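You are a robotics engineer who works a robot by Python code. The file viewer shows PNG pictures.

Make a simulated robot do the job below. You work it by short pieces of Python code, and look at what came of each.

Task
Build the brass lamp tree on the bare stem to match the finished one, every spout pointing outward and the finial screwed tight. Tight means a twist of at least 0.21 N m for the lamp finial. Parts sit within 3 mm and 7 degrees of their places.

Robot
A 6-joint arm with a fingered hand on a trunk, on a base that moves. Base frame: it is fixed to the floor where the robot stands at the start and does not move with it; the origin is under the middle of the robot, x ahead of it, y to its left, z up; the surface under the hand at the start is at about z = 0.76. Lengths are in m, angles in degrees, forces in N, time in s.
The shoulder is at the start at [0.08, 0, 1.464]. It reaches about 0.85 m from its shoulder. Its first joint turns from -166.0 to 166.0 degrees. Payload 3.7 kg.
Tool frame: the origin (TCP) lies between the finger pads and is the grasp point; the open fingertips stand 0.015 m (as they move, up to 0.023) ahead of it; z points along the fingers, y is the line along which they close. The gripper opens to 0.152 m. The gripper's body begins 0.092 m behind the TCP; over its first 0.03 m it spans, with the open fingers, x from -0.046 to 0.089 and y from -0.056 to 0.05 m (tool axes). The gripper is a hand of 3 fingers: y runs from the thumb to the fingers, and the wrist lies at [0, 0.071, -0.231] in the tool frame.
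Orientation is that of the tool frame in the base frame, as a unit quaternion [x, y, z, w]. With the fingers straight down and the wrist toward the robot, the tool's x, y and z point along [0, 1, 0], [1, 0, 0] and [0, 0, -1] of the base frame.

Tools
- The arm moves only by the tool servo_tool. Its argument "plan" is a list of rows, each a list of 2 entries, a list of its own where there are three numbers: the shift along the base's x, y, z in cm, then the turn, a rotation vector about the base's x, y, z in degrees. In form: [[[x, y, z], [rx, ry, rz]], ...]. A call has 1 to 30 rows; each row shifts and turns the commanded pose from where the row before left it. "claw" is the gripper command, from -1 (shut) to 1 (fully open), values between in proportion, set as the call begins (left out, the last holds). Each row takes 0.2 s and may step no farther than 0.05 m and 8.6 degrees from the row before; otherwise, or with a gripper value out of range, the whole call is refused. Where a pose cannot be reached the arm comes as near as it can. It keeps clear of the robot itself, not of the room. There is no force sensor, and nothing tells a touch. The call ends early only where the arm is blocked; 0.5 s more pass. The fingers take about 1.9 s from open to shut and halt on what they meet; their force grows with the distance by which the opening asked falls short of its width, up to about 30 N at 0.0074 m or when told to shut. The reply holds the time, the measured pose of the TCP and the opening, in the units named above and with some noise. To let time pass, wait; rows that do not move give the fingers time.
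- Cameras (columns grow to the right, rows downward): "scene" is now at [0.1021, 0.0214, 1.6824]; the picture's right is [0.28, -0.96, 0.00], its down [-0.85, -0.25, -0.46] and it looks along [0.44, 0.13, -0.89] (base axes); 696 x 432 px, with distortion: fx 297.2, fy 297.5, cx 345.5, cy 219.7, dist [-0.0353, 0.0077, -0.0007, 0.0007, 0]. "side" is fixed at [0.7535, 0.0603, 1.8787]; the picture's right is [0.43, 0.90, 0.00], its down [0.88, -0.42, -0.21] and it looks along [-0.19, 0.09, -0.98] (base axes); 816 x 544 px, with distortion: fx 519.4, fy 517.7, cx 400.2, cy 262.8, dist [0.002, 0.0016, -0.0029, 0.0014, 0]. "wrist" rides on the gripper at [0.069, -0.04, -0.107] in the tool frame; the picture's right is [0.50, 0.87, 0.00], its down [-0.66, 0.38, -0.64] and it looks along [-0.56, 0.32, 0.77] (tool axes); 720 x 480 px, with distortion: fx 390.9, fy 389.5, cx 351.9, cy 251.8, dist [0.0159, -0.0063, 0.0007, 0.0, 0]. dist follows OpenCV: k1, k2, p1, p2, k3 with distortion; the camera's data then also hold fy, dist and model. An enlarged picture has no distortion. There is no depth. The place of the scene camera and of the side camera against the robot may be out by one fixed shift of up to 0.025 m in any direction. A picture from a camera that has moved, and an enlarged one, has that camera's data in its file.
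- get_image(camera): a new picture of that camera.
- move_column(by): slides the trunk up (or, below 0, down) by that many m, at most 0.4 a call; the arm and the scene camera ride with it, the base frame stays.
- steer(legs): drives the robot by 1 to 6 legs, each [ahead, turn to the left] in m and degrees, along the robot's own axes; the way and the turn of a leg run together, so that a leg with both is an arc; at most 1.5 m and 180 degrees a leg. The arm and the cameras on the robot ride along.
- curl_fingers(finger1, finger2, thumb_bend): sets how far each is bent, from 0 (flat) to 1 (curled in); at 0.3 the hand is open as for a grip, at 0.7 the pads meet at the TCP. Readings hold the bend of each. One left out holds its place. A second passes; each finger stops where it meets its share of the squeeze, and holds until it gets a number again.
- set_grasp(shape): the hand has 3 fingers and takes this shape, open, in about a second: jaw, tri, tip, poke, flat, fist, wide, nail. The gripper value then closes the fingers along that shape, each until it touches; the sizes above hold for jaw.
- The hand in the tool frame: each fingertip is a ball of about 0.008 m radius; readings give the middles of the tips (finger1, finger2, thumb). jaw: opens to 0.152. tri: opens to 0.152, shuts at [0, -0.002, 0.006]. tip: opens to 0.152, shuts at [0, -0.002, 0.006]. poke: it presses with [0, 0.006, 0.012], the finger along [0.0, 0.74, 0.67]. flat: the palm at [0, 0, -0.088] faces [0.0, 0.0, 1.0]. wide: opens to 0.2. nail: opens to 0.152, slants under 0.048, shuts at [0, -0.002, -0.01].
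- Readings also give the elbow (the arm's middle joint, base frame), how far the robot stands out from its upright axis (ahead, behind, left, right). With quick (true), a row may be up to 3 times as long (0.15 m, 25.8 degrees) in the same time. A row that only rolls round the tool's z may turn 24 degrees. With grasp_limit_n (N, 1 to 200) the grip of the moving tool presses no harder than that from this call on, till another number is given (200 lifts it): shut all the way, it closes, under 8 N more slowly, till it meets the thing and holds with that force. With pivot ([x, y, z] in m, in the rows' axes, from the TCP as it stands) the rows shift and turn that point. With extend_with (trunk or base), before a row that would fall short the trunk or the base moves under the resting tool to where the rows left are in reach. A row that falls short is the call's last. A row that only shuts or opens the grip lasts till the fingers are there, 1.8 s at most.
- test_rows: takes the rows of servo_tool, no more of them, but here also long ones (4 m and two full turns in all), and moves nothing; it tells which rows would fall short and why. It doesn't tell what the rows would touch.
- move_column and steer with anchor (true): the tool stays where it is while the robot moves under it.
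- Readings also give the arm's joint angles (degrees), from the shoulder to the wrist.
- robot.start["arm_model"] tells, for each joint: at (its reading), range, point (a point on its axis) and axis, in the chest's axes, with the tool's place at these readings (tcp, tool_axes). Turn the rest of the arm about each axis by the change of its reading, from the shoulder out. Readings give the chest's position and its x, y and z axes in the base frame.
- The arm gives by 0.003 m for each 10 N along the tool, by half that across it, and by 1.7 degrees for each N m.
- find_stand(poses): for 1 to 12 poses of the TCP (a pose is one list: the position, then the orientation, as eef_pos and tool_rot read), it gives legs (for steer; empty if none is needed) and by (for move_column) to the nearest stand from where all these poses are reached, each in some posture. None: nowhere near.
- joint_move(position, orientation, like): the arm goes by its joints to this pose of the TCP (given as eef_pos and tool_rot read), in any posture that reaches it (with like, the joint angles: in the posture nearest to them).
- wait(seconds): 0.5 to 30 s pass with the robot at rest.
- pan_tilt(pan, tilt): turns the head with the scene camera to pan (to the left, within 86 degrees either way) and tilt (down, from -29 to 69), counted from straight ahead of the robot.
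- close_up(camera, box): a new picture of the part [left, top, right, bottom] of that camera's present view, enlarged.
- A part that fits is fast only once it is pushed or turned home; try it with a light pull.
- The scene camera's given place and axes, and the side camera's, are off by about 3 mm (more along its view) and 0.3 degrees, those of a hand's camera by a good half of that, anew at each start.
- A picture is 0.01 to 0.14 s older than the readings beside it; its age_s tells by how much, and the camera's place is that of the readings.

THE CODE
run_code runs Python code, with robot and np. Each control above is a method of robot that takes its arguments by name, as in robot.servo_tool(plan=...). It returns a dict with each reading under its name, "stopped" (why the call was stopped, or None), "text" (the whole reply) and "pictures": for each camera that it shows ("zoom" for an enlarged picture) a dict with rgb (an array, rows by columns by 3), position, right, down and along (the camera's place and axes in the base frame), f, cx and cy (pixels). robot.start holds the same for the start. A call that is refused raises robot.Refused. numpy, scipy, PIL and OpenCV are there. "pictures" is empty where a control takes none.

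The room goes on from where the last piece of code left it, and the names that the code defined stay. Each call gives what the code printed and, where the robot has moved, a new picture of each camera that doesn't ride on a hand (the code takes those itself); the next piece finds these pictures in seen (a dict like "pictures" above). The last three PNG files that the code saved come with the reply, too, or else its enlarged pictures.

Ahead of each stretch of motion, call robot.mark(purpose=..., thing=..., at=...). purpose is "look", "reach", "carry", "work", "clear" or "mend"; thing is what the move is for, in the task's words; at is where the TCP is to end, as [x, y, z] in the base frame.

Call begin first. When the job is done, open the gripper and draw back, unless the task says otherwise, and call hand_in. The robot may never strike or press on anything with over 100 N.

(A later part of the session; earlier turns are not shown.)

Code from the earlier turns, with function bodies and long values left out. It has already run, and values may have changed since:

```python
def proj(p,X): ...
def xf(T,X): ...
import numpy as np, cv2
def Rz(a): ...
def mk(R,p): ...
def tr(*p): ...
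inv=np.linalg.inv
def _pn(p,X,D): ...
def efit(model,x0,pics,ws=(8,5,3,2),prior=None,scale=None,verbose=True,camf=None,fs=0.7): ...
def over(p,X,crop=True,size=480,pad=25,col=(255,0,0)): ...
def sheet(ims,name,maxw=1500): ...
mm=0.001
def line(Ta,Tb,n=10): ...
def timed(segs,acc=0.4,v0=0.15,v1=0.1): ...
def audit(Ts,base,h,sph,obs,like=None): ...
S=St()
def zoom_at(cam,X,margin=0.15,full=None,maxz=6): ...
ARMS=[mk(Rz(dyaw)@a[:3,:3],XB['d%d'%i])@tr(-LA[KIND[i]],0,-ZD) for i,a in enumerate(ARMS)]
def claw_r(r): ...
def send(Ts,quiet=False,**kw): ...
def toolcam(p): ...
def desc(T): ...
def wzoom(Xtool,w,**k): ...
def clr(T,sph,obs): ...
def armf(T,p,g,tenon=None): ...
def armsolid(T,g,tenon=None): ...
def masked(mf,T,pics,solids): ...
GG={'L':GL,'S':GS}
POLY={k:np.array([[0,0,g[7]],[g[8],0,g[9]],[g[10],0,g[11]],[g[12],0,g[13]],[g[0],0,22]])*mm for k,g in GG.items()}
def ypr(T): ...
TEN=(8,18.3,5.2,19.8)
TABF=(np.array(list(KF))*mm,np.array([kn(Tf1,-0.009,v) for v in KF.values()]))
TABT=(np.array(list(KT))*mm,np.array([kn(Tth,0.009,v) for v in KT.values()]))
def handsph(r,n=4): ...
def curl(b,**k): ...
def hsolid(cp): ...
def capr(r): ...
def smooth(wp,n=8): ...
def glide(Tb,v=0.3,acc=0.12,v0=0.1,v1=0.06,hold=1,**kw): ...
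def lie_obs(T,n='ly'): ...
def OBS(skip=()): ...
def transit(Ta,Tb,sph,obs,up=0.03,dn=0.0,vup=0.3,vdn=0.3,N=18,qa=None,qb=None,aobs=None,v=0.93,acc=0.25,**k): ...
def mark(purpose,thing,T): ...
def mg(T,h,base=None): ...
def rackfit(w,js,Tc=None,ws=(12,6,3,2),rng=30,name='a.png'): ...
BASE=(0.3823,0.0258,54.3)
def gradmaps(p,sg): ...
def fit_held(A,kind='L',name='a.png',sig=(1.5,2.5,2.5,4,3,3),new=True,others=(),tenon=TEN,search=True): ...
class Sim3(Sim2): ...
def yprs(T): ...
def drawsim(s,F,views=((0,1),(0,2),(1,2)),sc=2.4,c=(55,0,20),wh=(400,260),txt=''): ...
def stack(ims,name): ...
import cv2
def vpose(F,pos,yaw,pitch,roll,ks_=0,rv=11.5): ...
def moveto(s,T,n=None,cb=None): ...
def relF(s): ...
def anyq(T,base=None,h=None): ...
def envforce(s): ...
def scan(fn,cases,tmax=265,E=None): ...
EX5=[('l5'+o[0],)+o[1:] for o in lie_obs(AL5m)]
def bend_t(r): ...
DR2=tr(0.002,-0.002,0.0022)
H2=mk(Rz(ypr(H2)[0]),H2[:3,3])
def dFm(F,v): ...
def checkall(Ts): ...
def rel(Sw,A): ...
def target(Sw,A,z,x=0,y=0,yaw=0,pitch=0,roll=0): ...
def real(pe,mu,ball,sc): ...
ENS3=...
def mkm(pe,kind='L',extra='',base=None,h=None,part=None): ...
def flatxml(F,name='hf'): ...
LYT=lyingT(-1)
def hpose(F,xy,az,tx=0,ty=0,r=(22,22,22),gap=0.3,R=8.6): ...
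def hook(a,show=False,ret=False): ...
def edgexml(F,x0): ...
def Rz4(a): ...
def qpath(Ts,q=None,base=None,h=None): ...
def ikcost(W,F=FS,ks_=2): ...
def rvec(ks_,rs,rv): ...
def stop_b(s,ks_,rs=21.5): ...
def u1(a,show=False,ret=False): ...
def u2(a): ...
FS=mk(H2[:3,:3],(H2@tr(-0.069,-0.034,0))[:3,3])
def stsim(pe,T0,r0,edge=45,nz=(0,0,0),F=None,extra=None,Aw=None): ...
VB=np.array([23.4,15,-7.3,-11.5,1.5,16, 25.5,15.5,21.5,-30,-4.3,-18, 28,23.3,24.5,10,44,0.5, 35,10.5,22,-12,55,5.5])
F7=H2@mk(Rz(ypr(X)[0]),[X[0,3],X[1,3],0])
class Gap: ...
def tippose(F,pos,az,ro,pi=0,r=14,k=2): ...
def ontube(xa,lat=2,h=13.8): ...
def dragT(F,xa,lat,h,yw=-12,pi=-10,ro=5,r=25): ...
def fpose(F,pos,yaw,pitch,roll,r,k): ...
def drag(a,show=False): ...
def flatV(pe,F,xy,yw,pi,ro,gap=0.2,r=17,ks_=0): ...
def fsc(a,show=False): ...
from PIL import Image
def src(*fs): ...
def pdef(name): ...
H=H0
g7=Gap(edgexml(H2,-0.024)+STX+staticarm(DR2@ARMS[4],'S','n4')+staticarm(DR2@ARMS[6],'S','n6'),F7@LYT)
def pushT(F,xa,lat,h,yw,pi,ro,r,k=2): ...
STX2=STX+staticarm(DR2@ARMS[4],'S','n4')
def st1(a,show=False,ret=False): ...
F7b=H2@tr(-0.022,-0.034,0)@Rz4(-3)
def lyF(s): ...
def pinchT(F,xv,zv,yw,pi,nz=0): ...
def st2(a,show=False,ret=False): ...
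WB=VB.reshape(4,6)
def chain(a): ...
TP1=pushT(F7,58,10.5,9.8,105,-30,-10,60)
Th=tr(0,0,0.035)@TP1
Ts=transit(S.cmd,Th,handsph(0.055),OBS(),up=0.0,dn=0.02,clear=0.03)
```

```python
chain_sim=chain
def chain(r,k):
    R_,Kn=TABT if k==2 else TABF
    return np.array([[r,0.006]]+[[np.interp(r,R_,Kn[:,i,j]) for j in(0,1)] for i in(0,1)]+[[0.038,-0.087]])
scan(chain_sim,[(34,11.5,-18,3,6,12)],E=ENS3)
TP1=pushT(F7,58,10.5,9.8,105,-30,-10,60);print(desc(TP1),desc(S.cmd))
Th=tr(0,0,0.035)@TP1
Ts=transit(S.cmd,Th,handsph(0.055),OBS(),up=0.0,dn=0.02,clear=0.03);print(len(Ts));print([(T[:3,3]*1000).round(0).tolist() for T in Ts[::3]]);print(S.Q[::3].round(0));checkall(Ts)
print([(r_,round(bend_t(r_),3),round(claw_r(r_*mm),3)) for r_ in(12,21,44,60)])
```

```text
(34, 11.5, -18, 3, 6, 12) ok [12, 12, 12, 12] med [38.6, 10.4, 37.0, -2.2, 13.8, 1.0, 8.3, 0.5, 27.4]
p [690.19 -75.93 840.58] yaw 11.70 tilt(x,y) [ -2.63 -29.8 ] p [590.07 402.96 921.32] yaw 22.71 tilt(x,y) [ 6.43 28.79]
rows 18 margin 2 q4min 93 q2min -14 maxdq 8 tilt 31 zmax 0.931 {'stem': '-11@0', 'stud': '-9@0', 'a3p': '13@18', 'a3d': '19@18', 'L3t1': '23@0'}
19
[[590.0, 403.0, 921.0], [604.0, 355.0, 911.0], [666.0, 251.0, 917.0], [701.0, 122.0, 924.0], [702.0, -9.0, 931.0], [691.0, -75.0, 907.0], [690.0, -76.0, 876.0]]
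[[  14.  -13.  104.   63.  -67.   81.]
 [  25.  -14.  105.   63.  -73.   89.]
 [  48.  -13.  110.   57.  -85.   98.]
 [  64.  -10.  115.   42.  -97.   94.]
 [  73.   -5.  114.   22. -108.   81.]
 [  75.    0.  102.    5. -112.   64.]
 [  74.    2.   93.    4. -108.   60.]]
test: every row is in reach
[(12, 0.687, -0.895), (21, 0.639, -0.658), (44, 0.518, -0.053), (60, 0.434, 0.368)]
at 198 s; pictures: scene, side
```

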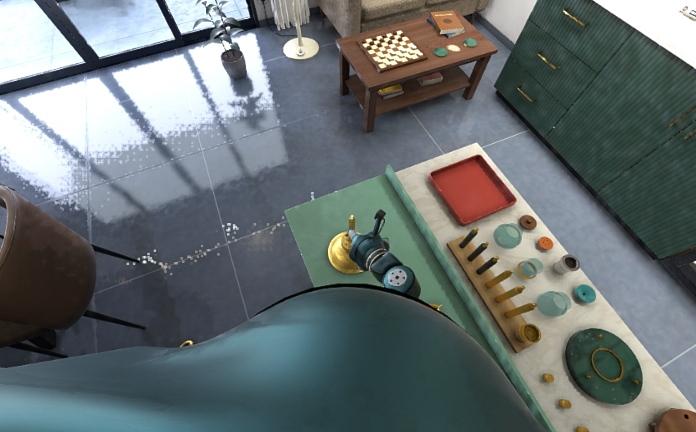

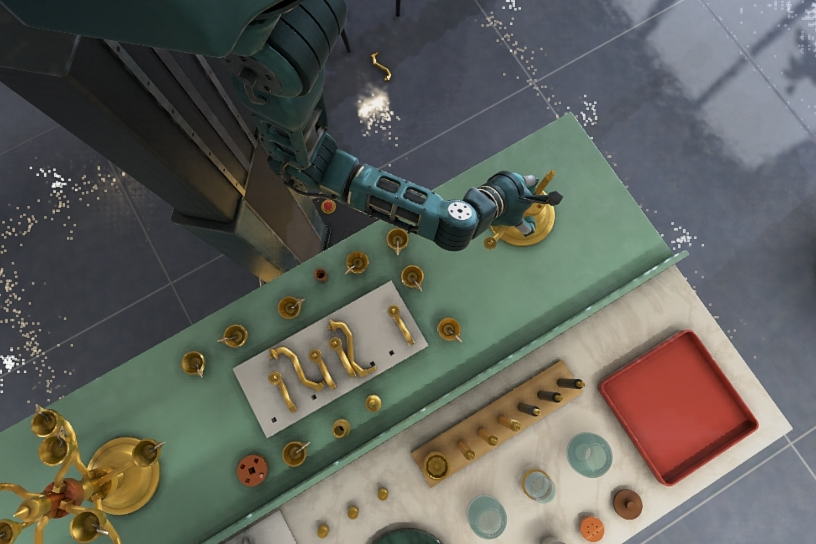

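```python
a=g7(TP1,[60,60,60],('n3','n4','n6','nf'),Aw=F7@LYT);print(a,[g7(dFm(H2,[-15*u,-48*u,-6])@TP1,[60,60,60],('n0','nf','n3','n4')) for u in(0.3,0.6,1)])
Th=tr(0,0,0.028)@TP1
Ts=transit(S.cmd,Th,handsph(0.04),OBS(),up=np.array([0.008,-0.02,0.0]),dn=0.012,clear=0.025,mg=12);print(len(Ts));print([(T[:3,3]*1000).round(0).tolist() for T in Ts[::2]]);print(S.Q[::3].round(0))
print([clr(T,handsph(0.022),OBS()) for T in Ts[:5]],[clr(T,handsph(0.06),OBS()) for T in Ts[4::2]])
```

```text
{'n3': 2.6, 'nf': 30.0, 'n4': 29.5, 'n6': 30.0} [{'n3': 13.4, 'n0': 30.0, 'nf': 30.0, 'n4': 18.1}, {'n3': 27.4, 'n0': 30.0, 'nf': 30.0, 'n4': 15.4}, {'n3': 24.2, 'n0': 30.0, 'nf': 19.5, 'n4': 20.9}]
rows 18 margin 6 q4min 92 q2min -14 maxdq 8 tilt 32 zmax 0.939 {'stem': '-3@0', 'stud': '-1@0', 'L3t1': '16@0', 'a3p': '16@18', 'L3t0': '20@0'}
19
[[590.0, 403.0, 921.0], [598.0, 380.0, 922.0], [604.0, 348.0, 932.0], [629.0, 271.0, 939.0], [655.0, 184.0, 937.0], [674.0, 93.0, 933.0], [687.0, 2.0, 925.0], [691.0, -61.0, 908.0], [690.0, -76.0, 887.0], [690.0, -76.0, 869.0]]
[[  14.  -13.  104.   63.  -67.   81.]
 [  23.  -14.  107.   64.  -75.   84.]
 [  41.  -14.  116.   55.  -90.  103.]
 [  59.  -13.  121.   39.  -99.  104.]
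 [  71.   -8.  116.   21. -103.   90.]
 [  75.   -0.  100.    6. -108.   67.]
 [  74.    2.   92.    3. -107.   60.]]
[(np.float64(6.1), 'stem'), (np.float64(14.4), 'L3t1'), (np.float64(18.6), 'L3t1'), (np.float64(24.6), 'L3d'), (np.float64(18.6), 'L3p')] [(np.float64(34.6), 'L3d'), (np.float64(37.3), 'L3p'), (np.float64(79.4), 'L3d'), (np.float64(96.4), 'a0p'), (np.float64(85.3), 'a0p'), (np.float64(51.4), 'a3p'), (np.float64(21.7), 'a3p'), (np.float64(7.8), 'a3p')]
at 198 s; pictures: none, as the robot has not moved
```

```python
Th=dFm(H2,[-6,-12,28])@TP1
print([g7(T,[60,60,60],('n3','part'),Aw=F7@LYT) for T in line(Th,TP1,7)])
Ts=transit(S.cmd,Th,handsph(0.04),OBS(),up=np.array([0.008,-0.02,0.0]),dn=0.01,clear=0.025,mg=12)
t=checkall(Ts)
if 'every row' in t:
    mark('mend','long arm',TP1)
    send(Ts[:6],quiet=True)
    send(Ts[5:]+[Ts[-1]],claw=claw_r(0.060));print(S.tips.round(4).tolist())
    w=robot.get_image(camera='wrist')['pictures']['wrist'];Image.fromarray(w['rgb']).save('w.png')
    D=rackfit(w,[3,4],name='b.png')
```

```text
[{'part': 21.0, 'n3': 15.4}, {'part': 16.8, 'n3': 11.9}, {'part': 12.7, 'n3': 8.7}, {'part': 8.7, 'n3': 6.1}, {'part': 4.9, 'n3': 4.2}, {'part': 1.4, 'n3': 2.7}, {'part': -1.6, 'n3': 2.5}, {'part': -3.6, 'n3': 2.6}]
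rows 18 margin 6 q4min 91 q2min -14 maxdq 8 tilt 32 zmax 0.929 {'stem': '-3@0', 'stud': '-1@0', 'L3t1': '16@0', 'L3t0': '20@0', 'a3p': '20@18'}
test: every row is in reach
t=202.0 stop: None pos [0.6961, -0.0638, 0.8684] q [71.7, 1.9, 91.2, 4.0, -106.8, 62.6] h 1.4596 w 0.1017 bend [0.43, 0.43, 0.44] r [59.5, 59.4, 60.3] z [5.9, 6.2, 6.0]
   meas-cmd mm [ 0.8 -0.3 -0.2] deg [-0.14  0.25 -0.13]
[[0.0516, 0.0297, 0.0059], [-0.0514, 0.0297, 0.0062], [0.0002, -0.0603, 0.006]]
  fit ['279/340 med 0.58']
map shift at arm [ 2.33 -2.2   0.01] [ 0.24  0.6  -1.08] [0.12 0.13 0.19 0.14 0.16 0.15]
at 202 s; pictures: scene, side, w.png, b.png
```

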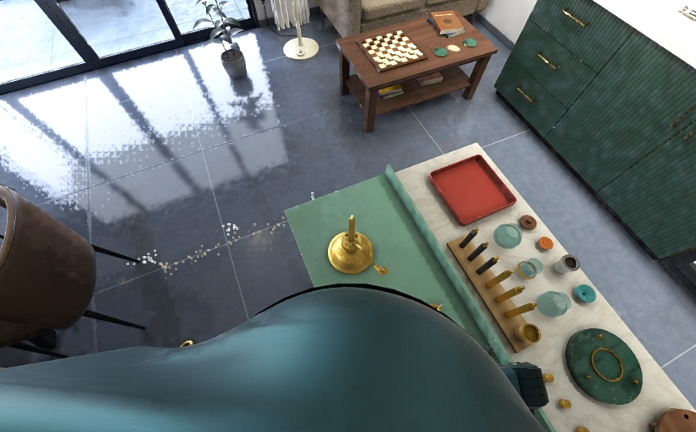

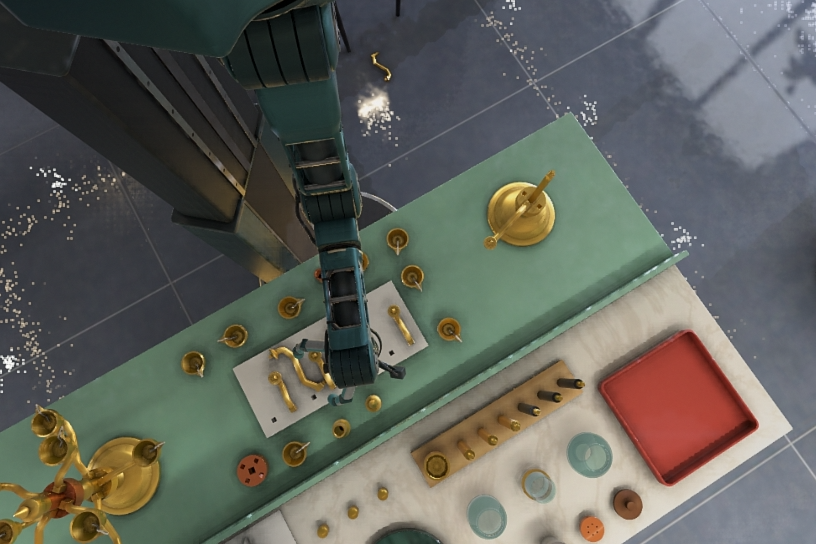

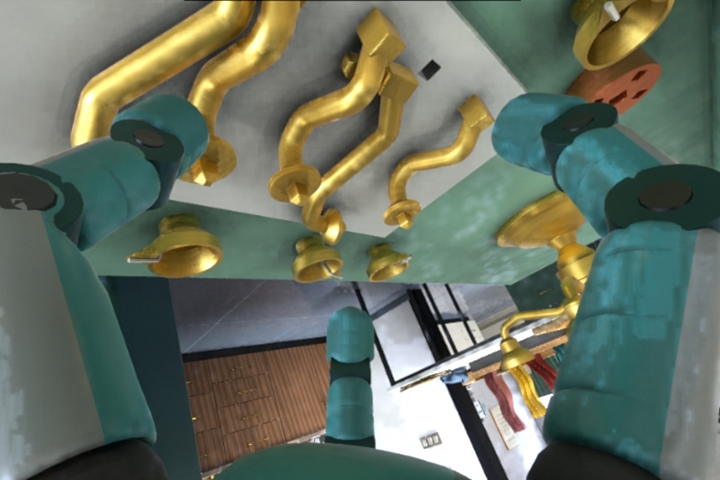

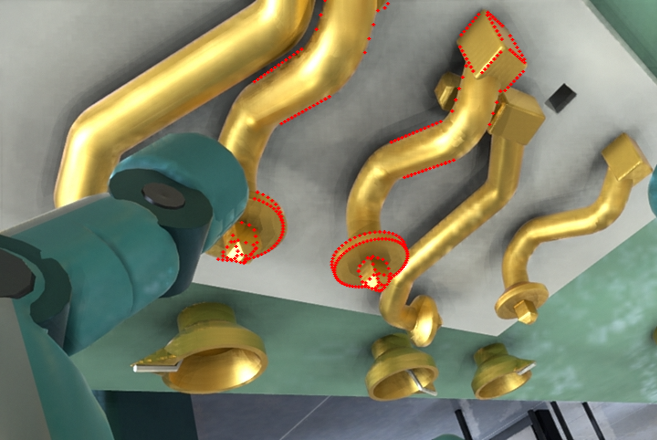

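```python
PW=[(-0.8,-1.7,4),(-2,-9,-1),(-6,-20,-5.5),(-13,-44,-5.5)]
def st1b(a,show=False,ret=False):
    pe,(dz,),nz=a;r0=[60,60,60];T1=dFm(H2,[nz,1.5*nz,dz])@TP1;T0=dFm(H2,[-3,-6,14])@T1;m=mkm(pe,extra=edgexml(H2,-0.024)+STX2)
    s=Sim3(m,anyq(T0),r0,Aw=F7@tr(0,0,0.0001)@LYT).setup(pe[1]['cfg']);s.Tc=T0;s.F=H2;s.curl(r0,0.1,8);Fm=[0];Ff=[0]
    def cb(i,s): Fm.append(envforce(s));Ff.append(s.fn()[2])
    for p_ in PW: moveto(s,dFm(H2,p_)@T1,None,cb)
    moveto(s,dFm(H2,[0,6,20])@s.Tc,3);s.step(0.2);r=yprs(inv(H2)@s.bT('part')@inv(LYT))
    return np.r_[1,abs(r[1]+34)<5,abs(r[3])<8,max(Fm)<1,max(Fm),max(Ff),r]
scan(st1b,[(0,),(1.5,),(-1.5,)],E=ENS3)
Ti=inv(S.cmd);A=fit_held(Ti@F7@LYT,name='a.png',sig=(1.5,1.5,1.5,1.5,1.5,1.5),others=[armsolid(Ti@D@ARMS[3],GG['S'])],search=False);print(yprs(inv(H2)@S.cmd@A@inv(LYT)),yprs(inv(H2)@F7))
```

```text
(0,) ok [12, 2, 11, 12] med [0.0, 17.7, 9.8, -24.0, 23.7, -4.3, -0.4, -0.6]
(1.5,) ok [12, 0, 12, 12] med [0.0, 15.1, 9.4, -22.1, 23.7, -5.4, -0.4, -0.6]
(-1.5,) ok [12, 5, 8, 12] med [0.0, 29.2, 11.4, -28.8, 23.7, -5.1, -0.4, -0.6]
  fit ['32/56 med 0.43', '36/54 med 0.44']
tube (y,z) at x=-15,0,15: [-89.41, 38.05] [-79.49, 41.51] [-69.57, 44.96] hump x 27.4 tenon end [ 66.85 -89.21  28.39]
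[22.4 15.3 21.5 -8.3 -1.4 -2.8] [19.8 13.7 23.6 -7.3 -0.   0. ]
at 202 s; pictures: a.png
```

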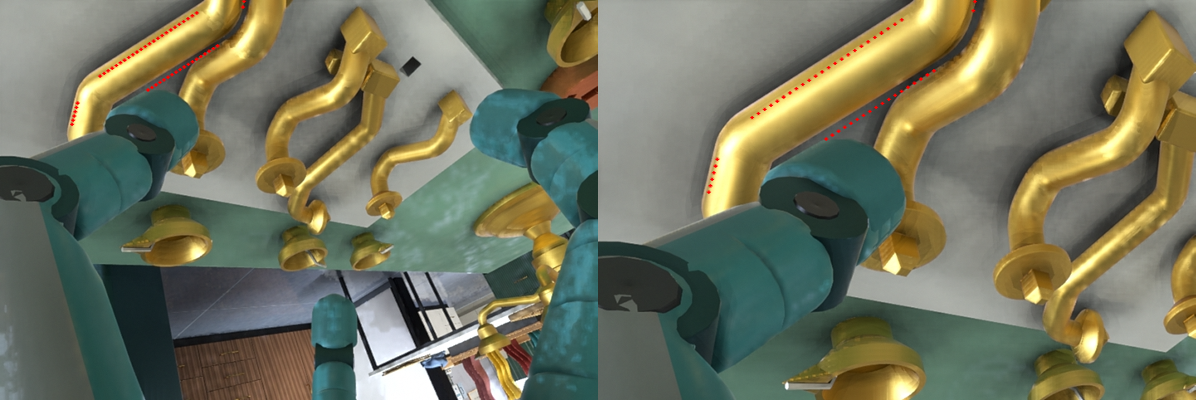

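```python
def st1b(a,show=False,ret=False):
    pe,(pw,Tb,r0),nz=a;Tb=TPS[Tb];r0=[r0]*3;T1=dFm(H2,[nz,1.5*nz,nz])@Tb;T0=dFm(H2,[-3,-6,14])@T1;m=mkm(pe,extra=edgexml(H2,-0.024)+STX2)
    s=Sim3(m,anyq(T0),r0,Aw=F7@tr(0,0,0.0001)@LYT).setup(pe[1]['cfg']);s.Tc=T0;s.F=H2;s.curl(r0,0.1,8);Fm=[0];Ff=[0]
    def cb(i,s): Fm.append(envforce(s));Ff.append(s.fn()[2])
    for p_ in pw: moveto(s,dFm(H2,p_)@T1,None,cb)
    moveto(s,dFm(H2,[0,6,20])@s.Tc,3);s.step(0.2);r=yprs(inv(H2)@s.bT('part')@inv(LYT))
    return np.r_[1,abs(r[1]+34)<5,abs(r[3])<8,max(Fm)<1,max(Fm),max(Ff),r]
TPS=[TP1,pushT(F7,58,10.5,9.8,105,-24,-10,80)]
print([np.round(np.degrees(np.arctan2(*(chain(r_*mm,2)[1]-chain(r_*mm,2)[0])*[1,-1])),1) for r_ in(25,44,60,70,80)])
print(g7(TPS[1],[80,80,80],('n3','part','n4','n6'),Aw=F7@LYT),mg(TPS[1],H),clr(TPS[1],handsph(0.08),OBS(skip=('a3','rack'))))
scan(st1b,[(((0,0,3),(-13,-46,3)),0,60),(((0,1,0),(-13,-46,0)),0,60),(((0,1,0),(-13,-46,0)),1,80),(((0,1,-1),(-13,-46,-1)),1,80)],E=ENS3)
wt=toolcam(S.w);z=S.zz[1];sheet([over(z,armf(Ti@F7@LYT,z,GG['L'],TEN)[0],crop=False,size=400),over(z,armf(Ti@D@inv(DR2)@F7@LYT,z,GG['L'],TEN)[0],crop=False,size=400)],'a.png')
```

```text
[np.float64(31.8), np.float64(19.1), np.float64(8.7), np.float64(2.5), np.float64(-3.6)]
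{'part': -3.3, 'n3': 1.5, 'n4': 30.0, 'n6': 30.0} 9 (np.float64(-0.0), 'lyt1')
(((0, 0, 3), (-13, -46, 3)), 0, 60) ok [12, 0, 12, 12] med [0.0, 6.5, 11.6, -22.5, 23.7, -2.0, -0.4, -0.6]
(((0, 1, 0), (-13, -46, 0)), 0, 60) ok [12, 11, 12, 10] med [0.0, 7.5, 10.4, -34.2, 23.7, 2.6, -0.4, -0.6]
(((0, 1, 0), (-13, -46, 0)), 1, 80) ok [12, 10, 12, 11] med [0.0, 14.3, 11.6, -31.5, 23.7, 1.6, -0.4, -0.6]
(((0, 1, -1), (-13, -46, -1)), 1, 80) ok [12, 9, 12, 11] med [0.0, 15.5, 10.5, -31.0, 23.7, -4.8, -0.4, -0.6]
at 202 s; pictures: a.png
```

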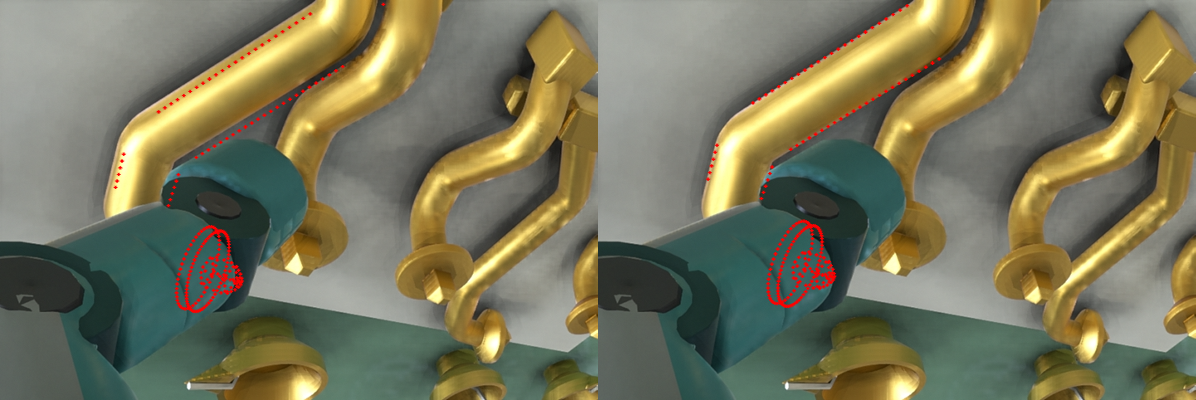

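```python
pp=xf(F7,ontube(58,0,0)*mm)[0];sh=xf(D@inv(DR2),pp)[0]-pp;print((sh*1000).round(2))
T1=tr(*sh)@dFm(H2,[0,0.8,0])@TP1;T2=dFm(H2,[-13,-46,0])@T1
mark('mend','long arm',T2)
send(timed([(line(S.cmd,T1),0.16)],acc=0.08,v0=0.08,v1=0.03)+[T1]);print(S.tips.round(4).tolist())
r=robot.get_image(camera='wrist')['pictures']['wrist'];Image.fromarray(r['rgb']).save('w.png')
print(inv(H2)[:3]@np.r_[xf(S.T,S.tips[2])[0],1]*1000)
```

```text
[ 0.79  0.7  -1.58]
t=203.7 stop: None pos [0.6912, -0.0747, 0.8397] q [74.1, 2.4, 84.7, 3.4, -100.9, 59.7] h 1.4596 w 0.1036 bend [0.43, 0.43, 0.43] r [59.5, 59.4, 58.9] z [5.9, 6.2, 5.6]
   meas-cmd mm [0.2 1.3 0.7] deg [ 0.1  0.2 -0. ]
[[0.0516, 0.0297, 0.0059], [-0.0514, 0.0297, 0.0062], [-0.0002, -0.0589, 0.0056]]
[54.0247 32.489  19.2434]
at 204 s; pictures: scene, side, w.png
```

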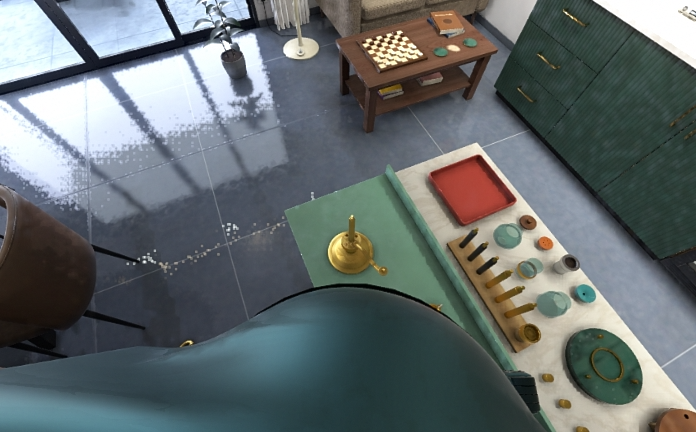

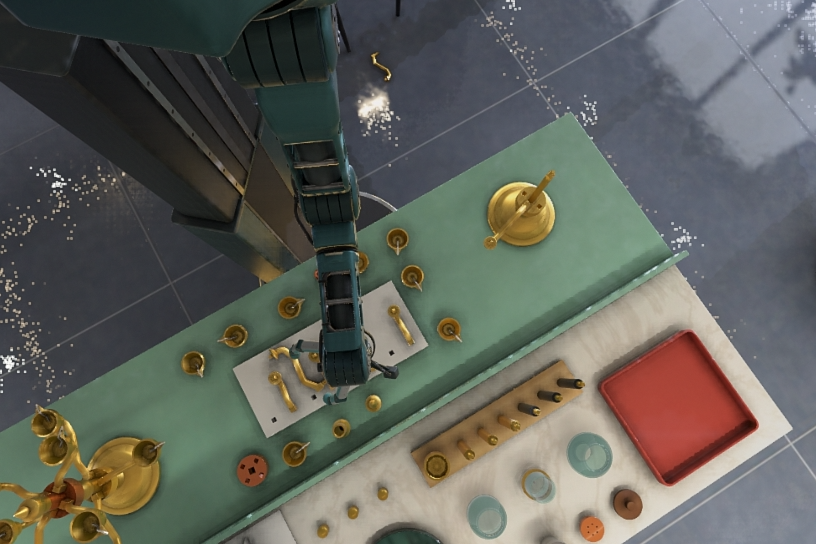

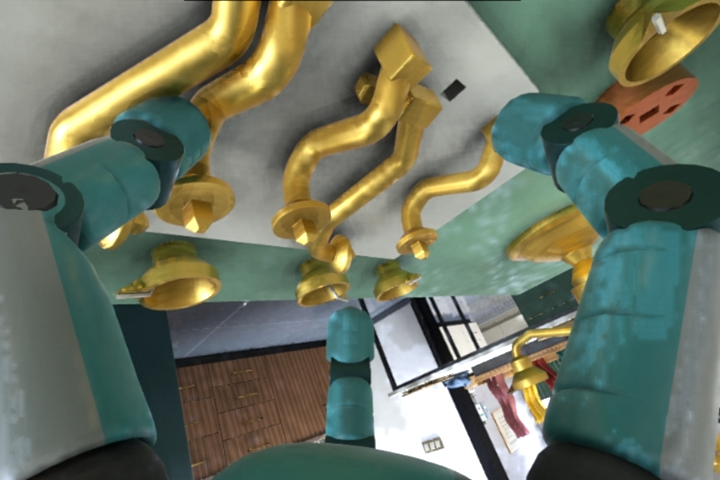

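```python
Tm=dFm(H2,[-6,-21,0])@T1
glide(Tm,v=0.16,acc=0.08,v0=0.06,v1=0.08,hold=1);print(S.tips.round(4).tolist())
r=robot.get_image(camera='wrist')['pictures']['wrist'];Image.fromarray(r['rgb']).save('w.png')
```

```text
t=204.8 stop: None pos [0.6947, -0.055, 0.8408] q [70.2, 2.1, 85.1, 4.3, -100.7, 63.6] h 1.4596 w 0.1037 bend [0.43, 0.43, 0.43] r [59.5, 59.4, 59.8] z [5.9, 6.2, 6.3]
   meas-cmd mm [-0.9 -0.3  1.8] deg [-0.01  0.15 -0.1 ]
[[0.0516, 0.0297, 0.0059], [-0.0514, 0.0297, 0.0062], [-0.0004, -0.0598, 0.0063]]
at 205 s; pictures: scene, side, w.png
```

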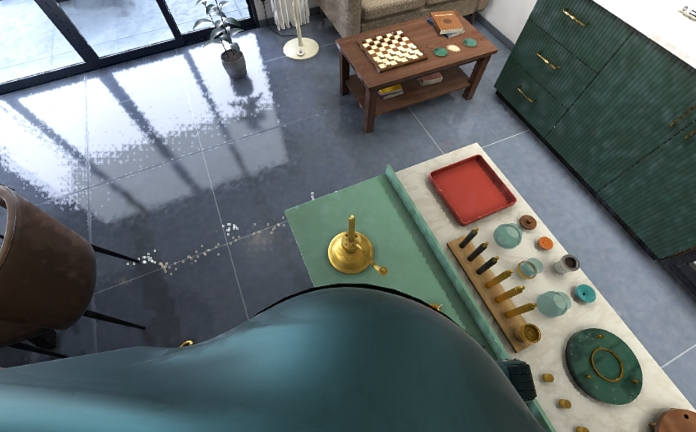

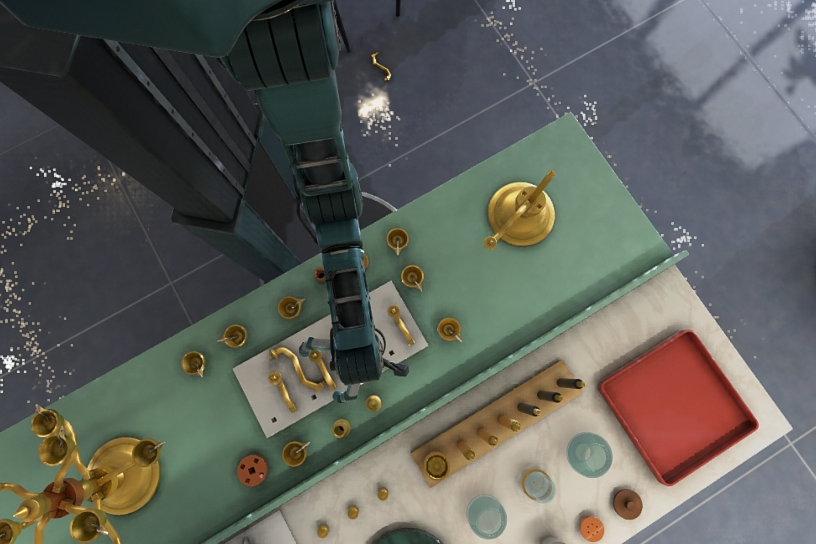

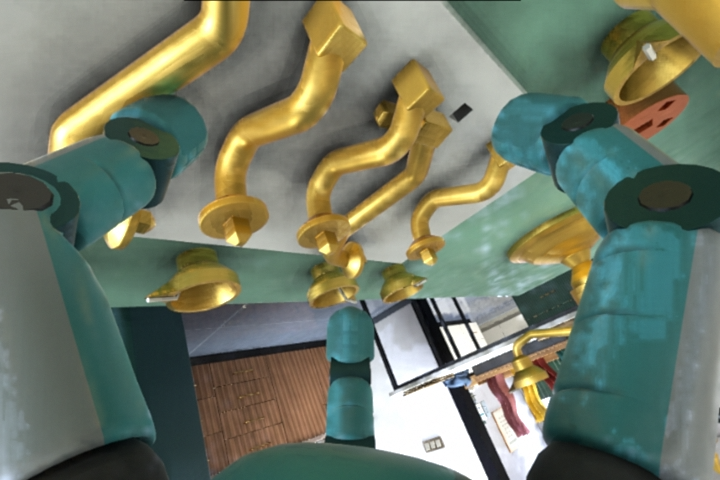

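```python
glide(T2,v=0.18,acc=0.08,v0=0.08,v1=0.06,hold=1);print(S.tips.round(4).tolist())
w=robot.get_image(camera='wrist')['pictures']['wrist'];Image.fromarray(w['rgb']).save('w.png')
zs=zoom_at('side',xf(H2,[[-0.06,-0.1,0],[0.13,0.06,0.04],[-0.06,0.06,0],[0.13,-0.1,0]]),margin=0.02);Image.fromarray(zs['rgb']).save('z.png')
```

```text
t=205.9 stop: None pos [0.6996, -0.0304, 0.8397] q [65.4, 2.0, 85.1, 5.4, -100.3, 68.4] h 1.4596 w 0.1036 bend [0.43, 0.43, 0.43] r [59.5, 59.4, 59.8] z [5.9, 6.2, 6.3]
   meas-cmd mm [-1.2 -1.2  0.7] deg [ 0.07  0.39 -0.17]
[[0.0516, 0.0297, 0.0059], [-0.0514, 0.0297, 0.0062], [-0.0004, -0.0598, 0.0063]]
at 206 s; pictures: scene, side, w.png, z.png
```

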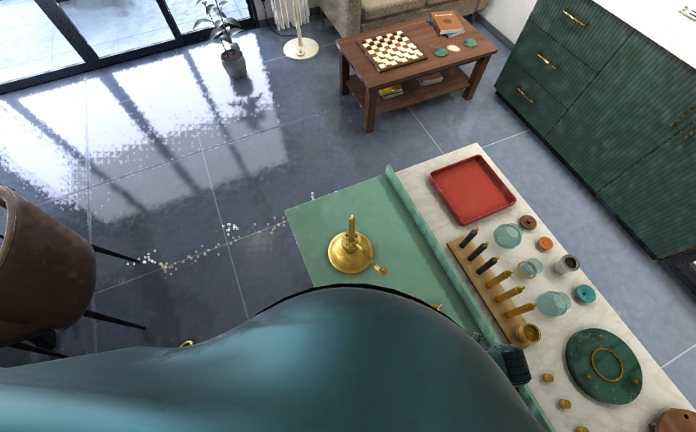

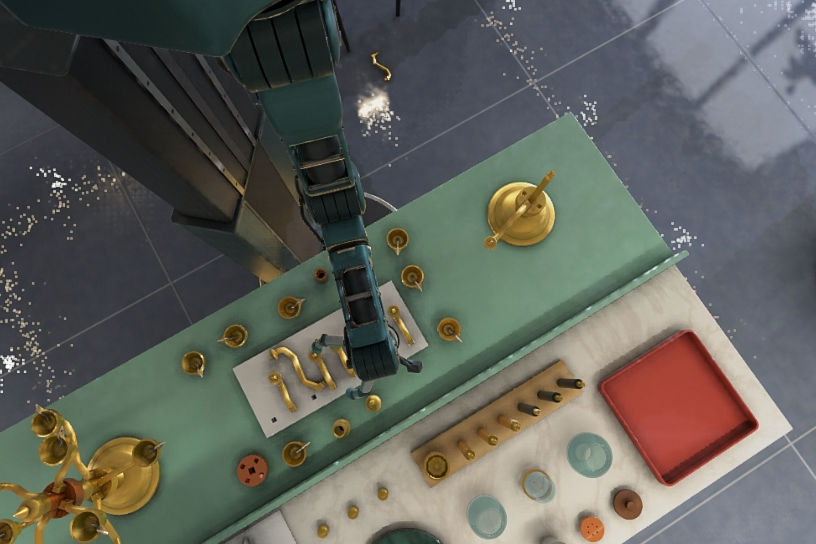

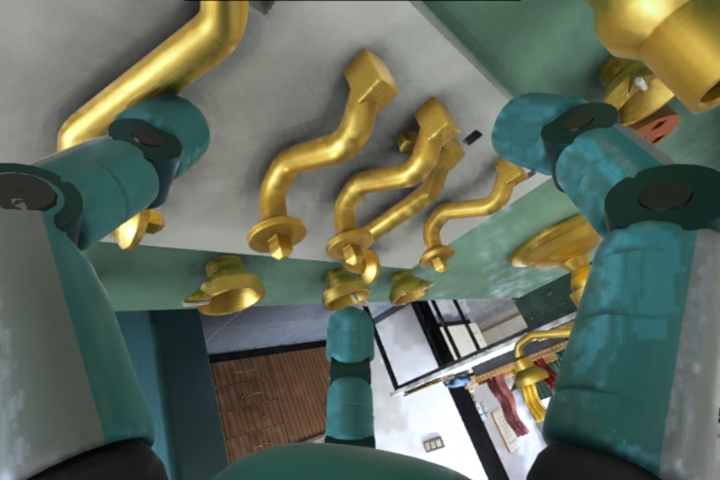

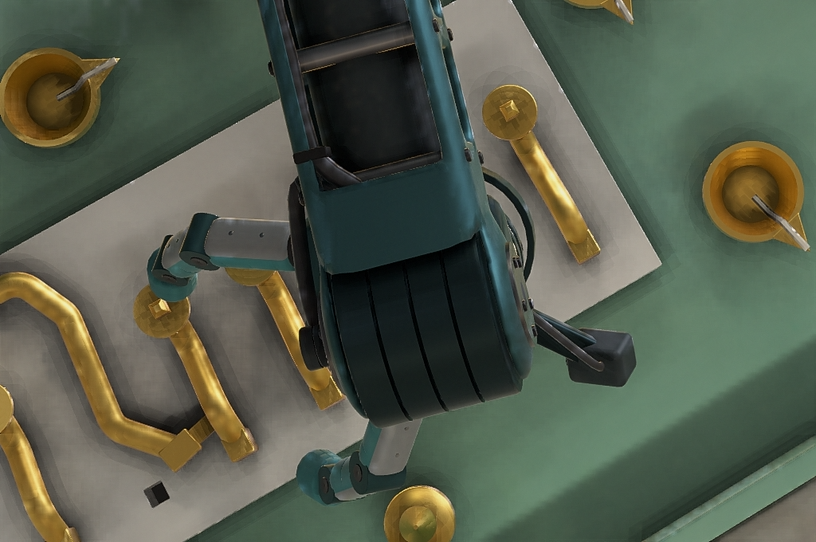

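```python
def liefit(F0,Ly=LYT,others=(),w=None,sig=(5,5,6),name='a.png',kind='L',search=True):
    """planar pose of a lying arm; F0: guess of its lying frame (command frame)"""
    w=w or robot.get_image(camera='wrist')['pictures']['wrist'];S.w=w;Ti=inv(S.cmd);g=GG[kind];A0=Ti@F0@Ly
    zz=[wzoom(xf(A0,np.array([[-12,0,-26],[-12,0,30],[g[0]+20,0,48],[g[0]+20,0,-8]])*mm),w)];hs=hsolid(capr(np.clip(S.rt*1000,6.5,84)));m0=lambda T,p:armf(T,p,g,TEN)
    pose=lambda x:Ti@F0@tr(0.06+x[0]*mm,0.015+x[1]*mm,0)@Rz4(x[2])@tr(-0.06,-0.015,0)@Ly;x=np.zeros(3)
    if search:
        p=zz[0];rg=np.random.default_rng(0);X,D_=masked(m0,A0,zz,[armsolid(A0,g,TEN),hs]+list(others))(A0,p);u,n=_pn(p,X,D_);q=np.stack([n[:,0]**2-n[:,1]**2,2*n[:,0]*n[:,1]],1);Xa=xf(inv(A0),X);sd=np.array(sig,float)
        for sg in(9,6,4,2.5):
            G=gradmaps(p,sg);xs=x+sd*rg.normal(size=(700,3));sc=[]
            for y in xs:
                U=np.rint(proj(p,xf(pose(y),Xa))).astype(int);ok=(U[:,0]>=0)&(U[:,0]<G.shape[1])&(U[:,1]>=0)&(U[:,1]<G.shape[0]);U=U[ok];sc.append(np.sqrt(np.maximum((G[U[:,1],U[:,0]]*q[ok]).sum(1),0)).sum()-((y/sig)**2).sum())
            o=np.argsort(sc)[::-1][:15];x=xs[o[0]];sd=np.maximum(xs[o].std(0)*1.3,0.4)
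    for ws in((6,3),(3,2)):
        mf=masked(m0,pose(x),zz,[armsolid(pose(x),g,TEN),hs]+list(others));x,sd=efit(lambda y,p:mf(pose(y),p),x,zz,ws=ws,prior=list(sig),verbose=ws[0]==3)
    if name: sheet([over(p,mf(pose(x),p)[0],crop=False,size=440) for p in zz],name)
    print('sd',sd.round(2));return S.cmd@pose(x)@inv(Ly)
def fxy(F,R=None): X=inv(H2 if R is None else R)@F;return np.r_[X[:3,3]*1000,ypr(X)[0]].round(1)
D=rackfit(w,[3,4],name='b.png');DD=D@inv(DR2);print(fxy(DD@H2),ypr(DD@H2))
Fb=liefit(DD@H2@tr(-0.022,-0.033,0)@Rz4(-3),w=w);print(fxy(Fb),fxy(Fb,DD@H2))
```

```text
fit ['333/432 med 0.85']
map shift at arm [ 4.09 -0.87 -2.01] [ 0.54  1.02 -1.75] [0.07 0.14 0.12 0.07 0.09 0.08]
[-3.6 -0.9 -3.8 -1.7] [-177.7   -1.    -0.6]
  fit ['89/104 med 0.49']
sd [0.23 0.08 0.14]
[-23.9 -32.4  -3.8  -3.6] [-19.4 -32.1   0.   -1.8]
at 206 s; pictures: b.png, a.png
```

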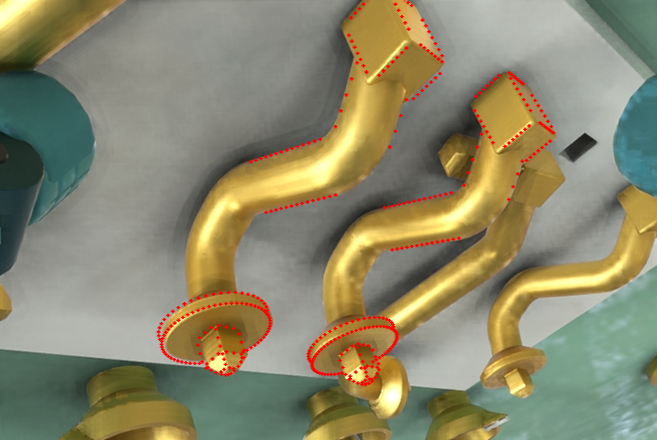

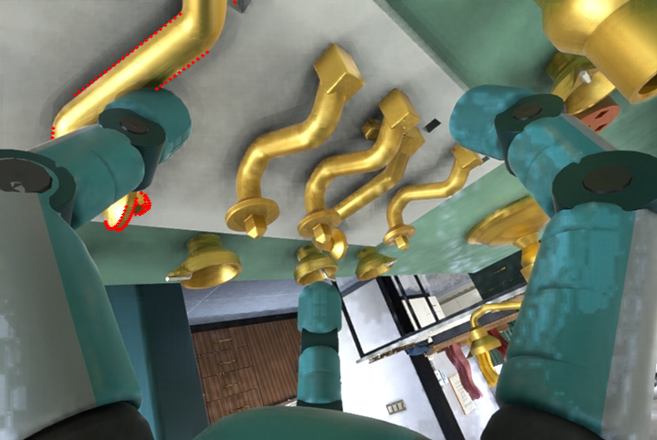

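```python
F7b=H2@tr(-0.0225,-0.0325,0)@Rz4(-3);EXTRA=lie_obs(F7b@LYT)+EX5
Th=tr(0,0,0.022)@pinchT(F7b,34,11.5,-18,3)
Ta=dFm(H2,[1,7,12])@S.cmd;Tb=tr(0,0,0.012)@line(Ta,Th,2)[1]
Ts=timed([(smooth([S.cmd,dFm(H2,[1,4,4])@S.cmd,Ta,Tb,Th]),0.5)],acc=0.15,v0=0.08,v1=0.08)
for r_ in(0.06,0.044): audit(Ts,BASE,H,handsph(r_),OBS(),S.q)
print([ (g7(T,[60]*3,('n3','n4','n0','nf','part'),Aw=F7b@LYT)) for T in Ts[1::2]]);print([min(g7(T,[44]*3,('n3','n4','n0','nf','part'),Aw=F7b@LYT).values()) for T in Ts]);checkall(Ts)
```

```text
rows 11 margin 7 q4min 78 q2min 2 maxdq 4 tilt 31 zmax 0.852 {'lyt1': '-4@0', 'a3d': '3@11', 'fin': '4@11', 'a3p': '5@9', 'rack': '10@0'}
rows 11 margin 7 q4min 78 q2min 2 maxdq 4 tilt 31 zmax 0.852 {'lyt1': '10@0', 'a3p': '14@11', 'fin': '15@11', 'a3d': '15@11', 'a3t1': '17@11'}
[{'part': 2.0, 'n3': 30.0, 'n0': 30.0, 'nf': 28.6, 'n4': 26.5}, {'part': 7.6, 'n3': 30.0, 'n0': 30.0, 'nf': 28.1, 'n4': 30.0}, {'part': 17.4, 'n3': 24.6, 'n0': 30.0, 'nf': 20.8, 'n4': 30.0}, {'part': 30.0, 'n3': 12.7, 'n0': 30.0, 'nf': 14.4, 'n4': 30.0}, {'part': 30.0, 'n3': 3.3, 'n0': 15.3, 'nf': 5.3, 'n4': 30.0}, {'part': 30.0, 'n3': 0.2, 'n0': 7.6, 'nf': 5.3, 'n4': 30.0}]
[8.9, 15.8, 21.0, 18.2, 17.2, 18.9, 19.3, 17.3, 15.8, 13.8, 13.1, 12.5]
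test: every row is in reach
at 206 s; pictures: scene, side
```

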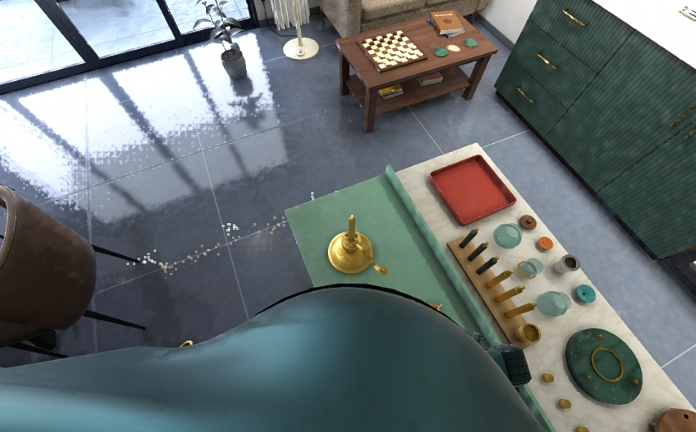

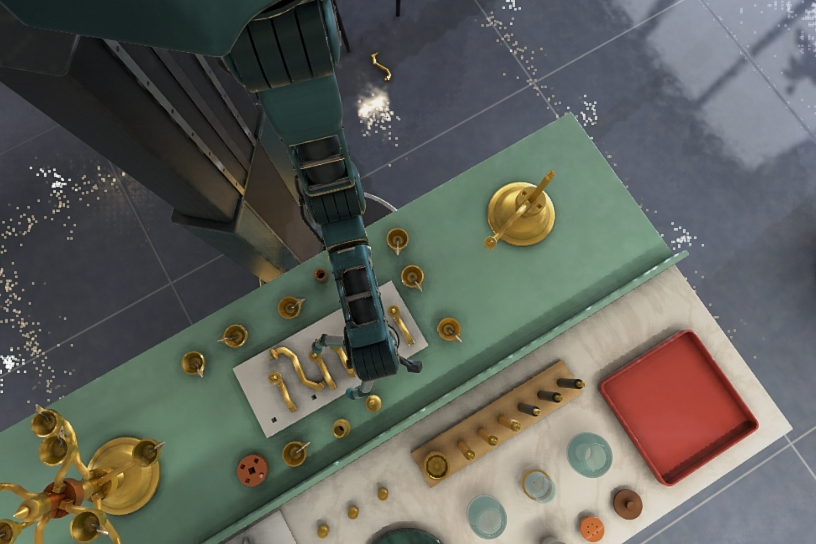

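```python
mark('mend','long arm',pinchT(F7b,34,11.5,-18,3))
send(Ts,claw=claw_r(0.044))
curl([bend_t(44),bend_t(21),bend_t(21)]);print(S.rt*1000)
w=robot.get_image(camera='wrist')['pictures']['wrist'];Image.fromarray(w['rgb']).save('w.png')
D=rackfit(w,[3],name='b.png');DD=D@inv(DR2);print(fxy(DD@H2),ypr(DD@H2))
A=fit_held(inv(S.cmd)@F7b@LYT,sig=(2.5,2.5,2.5,2,2,2));print(fxy(S.cmd@A@inv(LYT)),ypr(inv(H2)@S.cmd@A@inv(LYT)),S.sd.round(2))
```

```text
t=208.5 stop: None pos [0.7185, 0.017, 0.8283] q [79.8, 5.5, 78.5, 32.1, -106.0, 53.4] h 1.4596 w 0.0717 bend [0.51, 0.51, 0.51] r [44.7, 44.0, 44.4] z [5.9, 5.9, 5.6]
   meas-cmd mm [-0.9 -0.1 -0.3] deg [ 0.06 -0.11 -0.01]
t=209.7 stop: None pos [0.718, 0.0173, 0.8283] q [79.8, 5.5, 78.5, 32.1, -106.0, 53.4] h 1.4596 w 0.0468 bend [0.51, 0.56, 0.61] r [44.7, 33.3, 26.9] z [5.9, 8.0, 7.6]
[[0.0386, 0.0226, 0.0059], [-0.0289, 0.0166, 0.008], [-0.0003, -0.0269, 0.0076]]
[44.7294 33.3282 26.9017]
  fit ['102/110 med 0.52']
map shift at arm [ 3.93 -0.72 -1.46] [1.   1.05 0.16] [0.15 0.26 0.33 0.32 0.24 0.19]
[-1.9 -1.1 -2.8  0.2] [-175.8   -1.    -1.1]
  fit ['147/164 med 0.49', '133/147 med 0.30']
tube (y,z) at x=-15,0,15: [-10.57, 33.77] [-2.29, 34.44] [5.98, 35.12] hump x -2.0 tenon end [ 33.77 -40.68  40.57]
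[-21.7 -35.1  -2.   -1.6] [-1.6  0.4  0.6] [0.05 0.22 0.03 0.26 0.03 0.1 ]
at 210 s; pictures: scene, side, w.png, b.png, a.png
```

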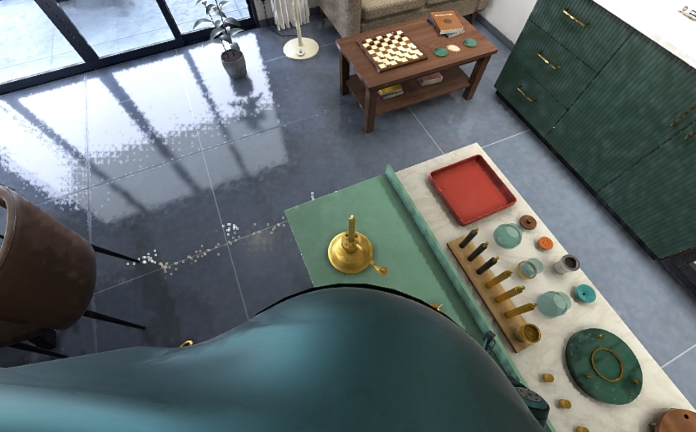

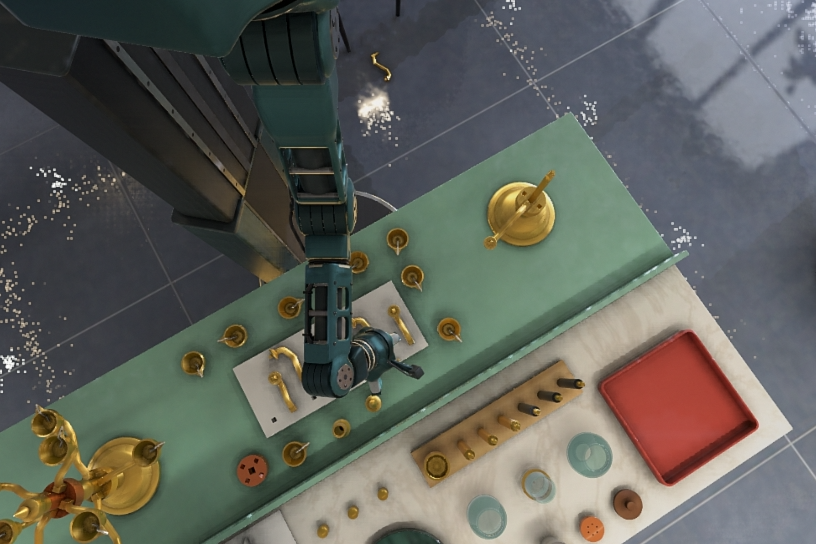

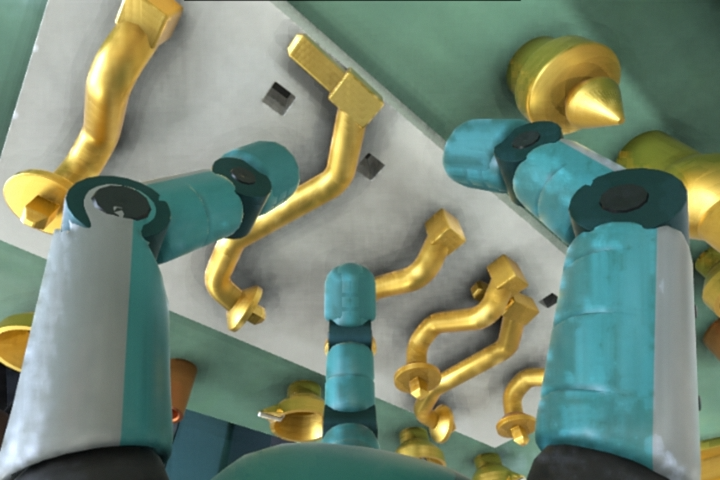

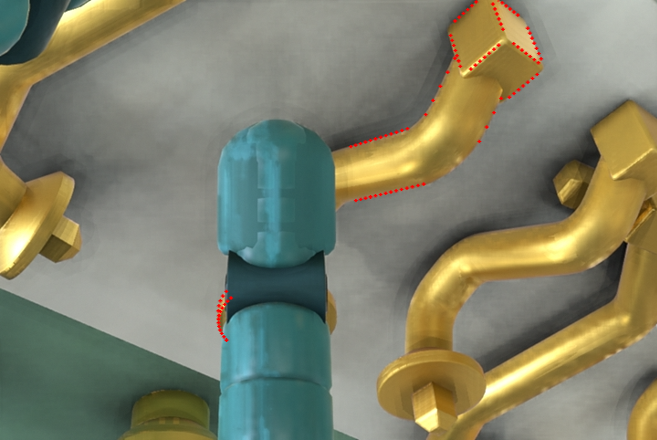

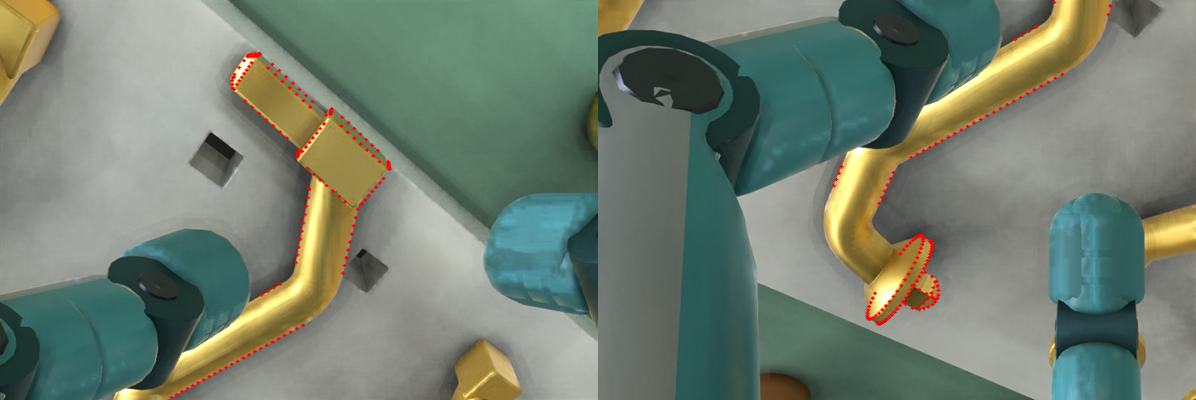

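```python
Fb=S.cmd@A@inv(LYT);Fb=mk(Rz(ypr(Fb)[0]),Fb[:3,3]);print(fxy(Fb))
wt=toolcam(S.w);Ti=inv(S.cmd)
def bp(p,uv,F,z=0):
    """back-project pixels of a tool-frame picture onto the plane z of F (command frame); result in F, mm"""
    out=[]
    for u in uv:
        x=np.array([[[u[0],u[1]]]],float);K=np.array([[p['f'],0,p['cx']],[0,p.get('fy',p['f']),p['cy']],[0,0,1.]]);n=cv2.undistortPoints(x,K,np.array(p.get('dist',np.zeros(5)),float))[0,0]
        d=np.array(p['right'])*n[0]+np.array(p['down'])*n[1]+np.array(p['along']);X=inv(F)@S.cmd;o=xf(X,p['position'])[0];d=X[:3,:3]@d;out.append((o+d*(z*mm-o[2])/d[2])*1000)
    return np.array(out)
def holem(F,p,a=4.55):
    c=np.array([[a,a,0],[-a,a,0],[-a,-a,0],[a,-a,0]])*mm;X=[];D_=[]
    for i in range(4):
        for t in np.linspace(0.15,0.85,6): X.append(c[i]+(c[(i+1)%4]-c[i])*t);D_.append((c[(i+1)%4]-c[i])/(2*a*mm))
    return xf(F,np.array(X)),np.array(D_)@F[:3,:3].T
zz=[wzoom(xf(Ti@H2,np.array([[-35,-70,0],[15,-70,0],[15,30,0],[-35,30,0]])*mm),S.w)];p=zz[0]
Hh=H2@tr(0,0,-0.002);X=np.concatenate([holem(Ti@Hh,p)[0],holem(Ti@Hh@tr(0,-0.0459,0),p)[0],xf(Ti@Hh,np.c_[np.full(40,-0.024),np.linspace(-0.08,0.03,40),np.zeros(40)])])
sheet([over(p,X,crop=False,size=700)],'a.png');print(p['rgb'].shape)
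```

```text
[-21.7 -35.1  -2.   -1.6]
(482, 720, 3)
at 210 s; pictures: a.png
```

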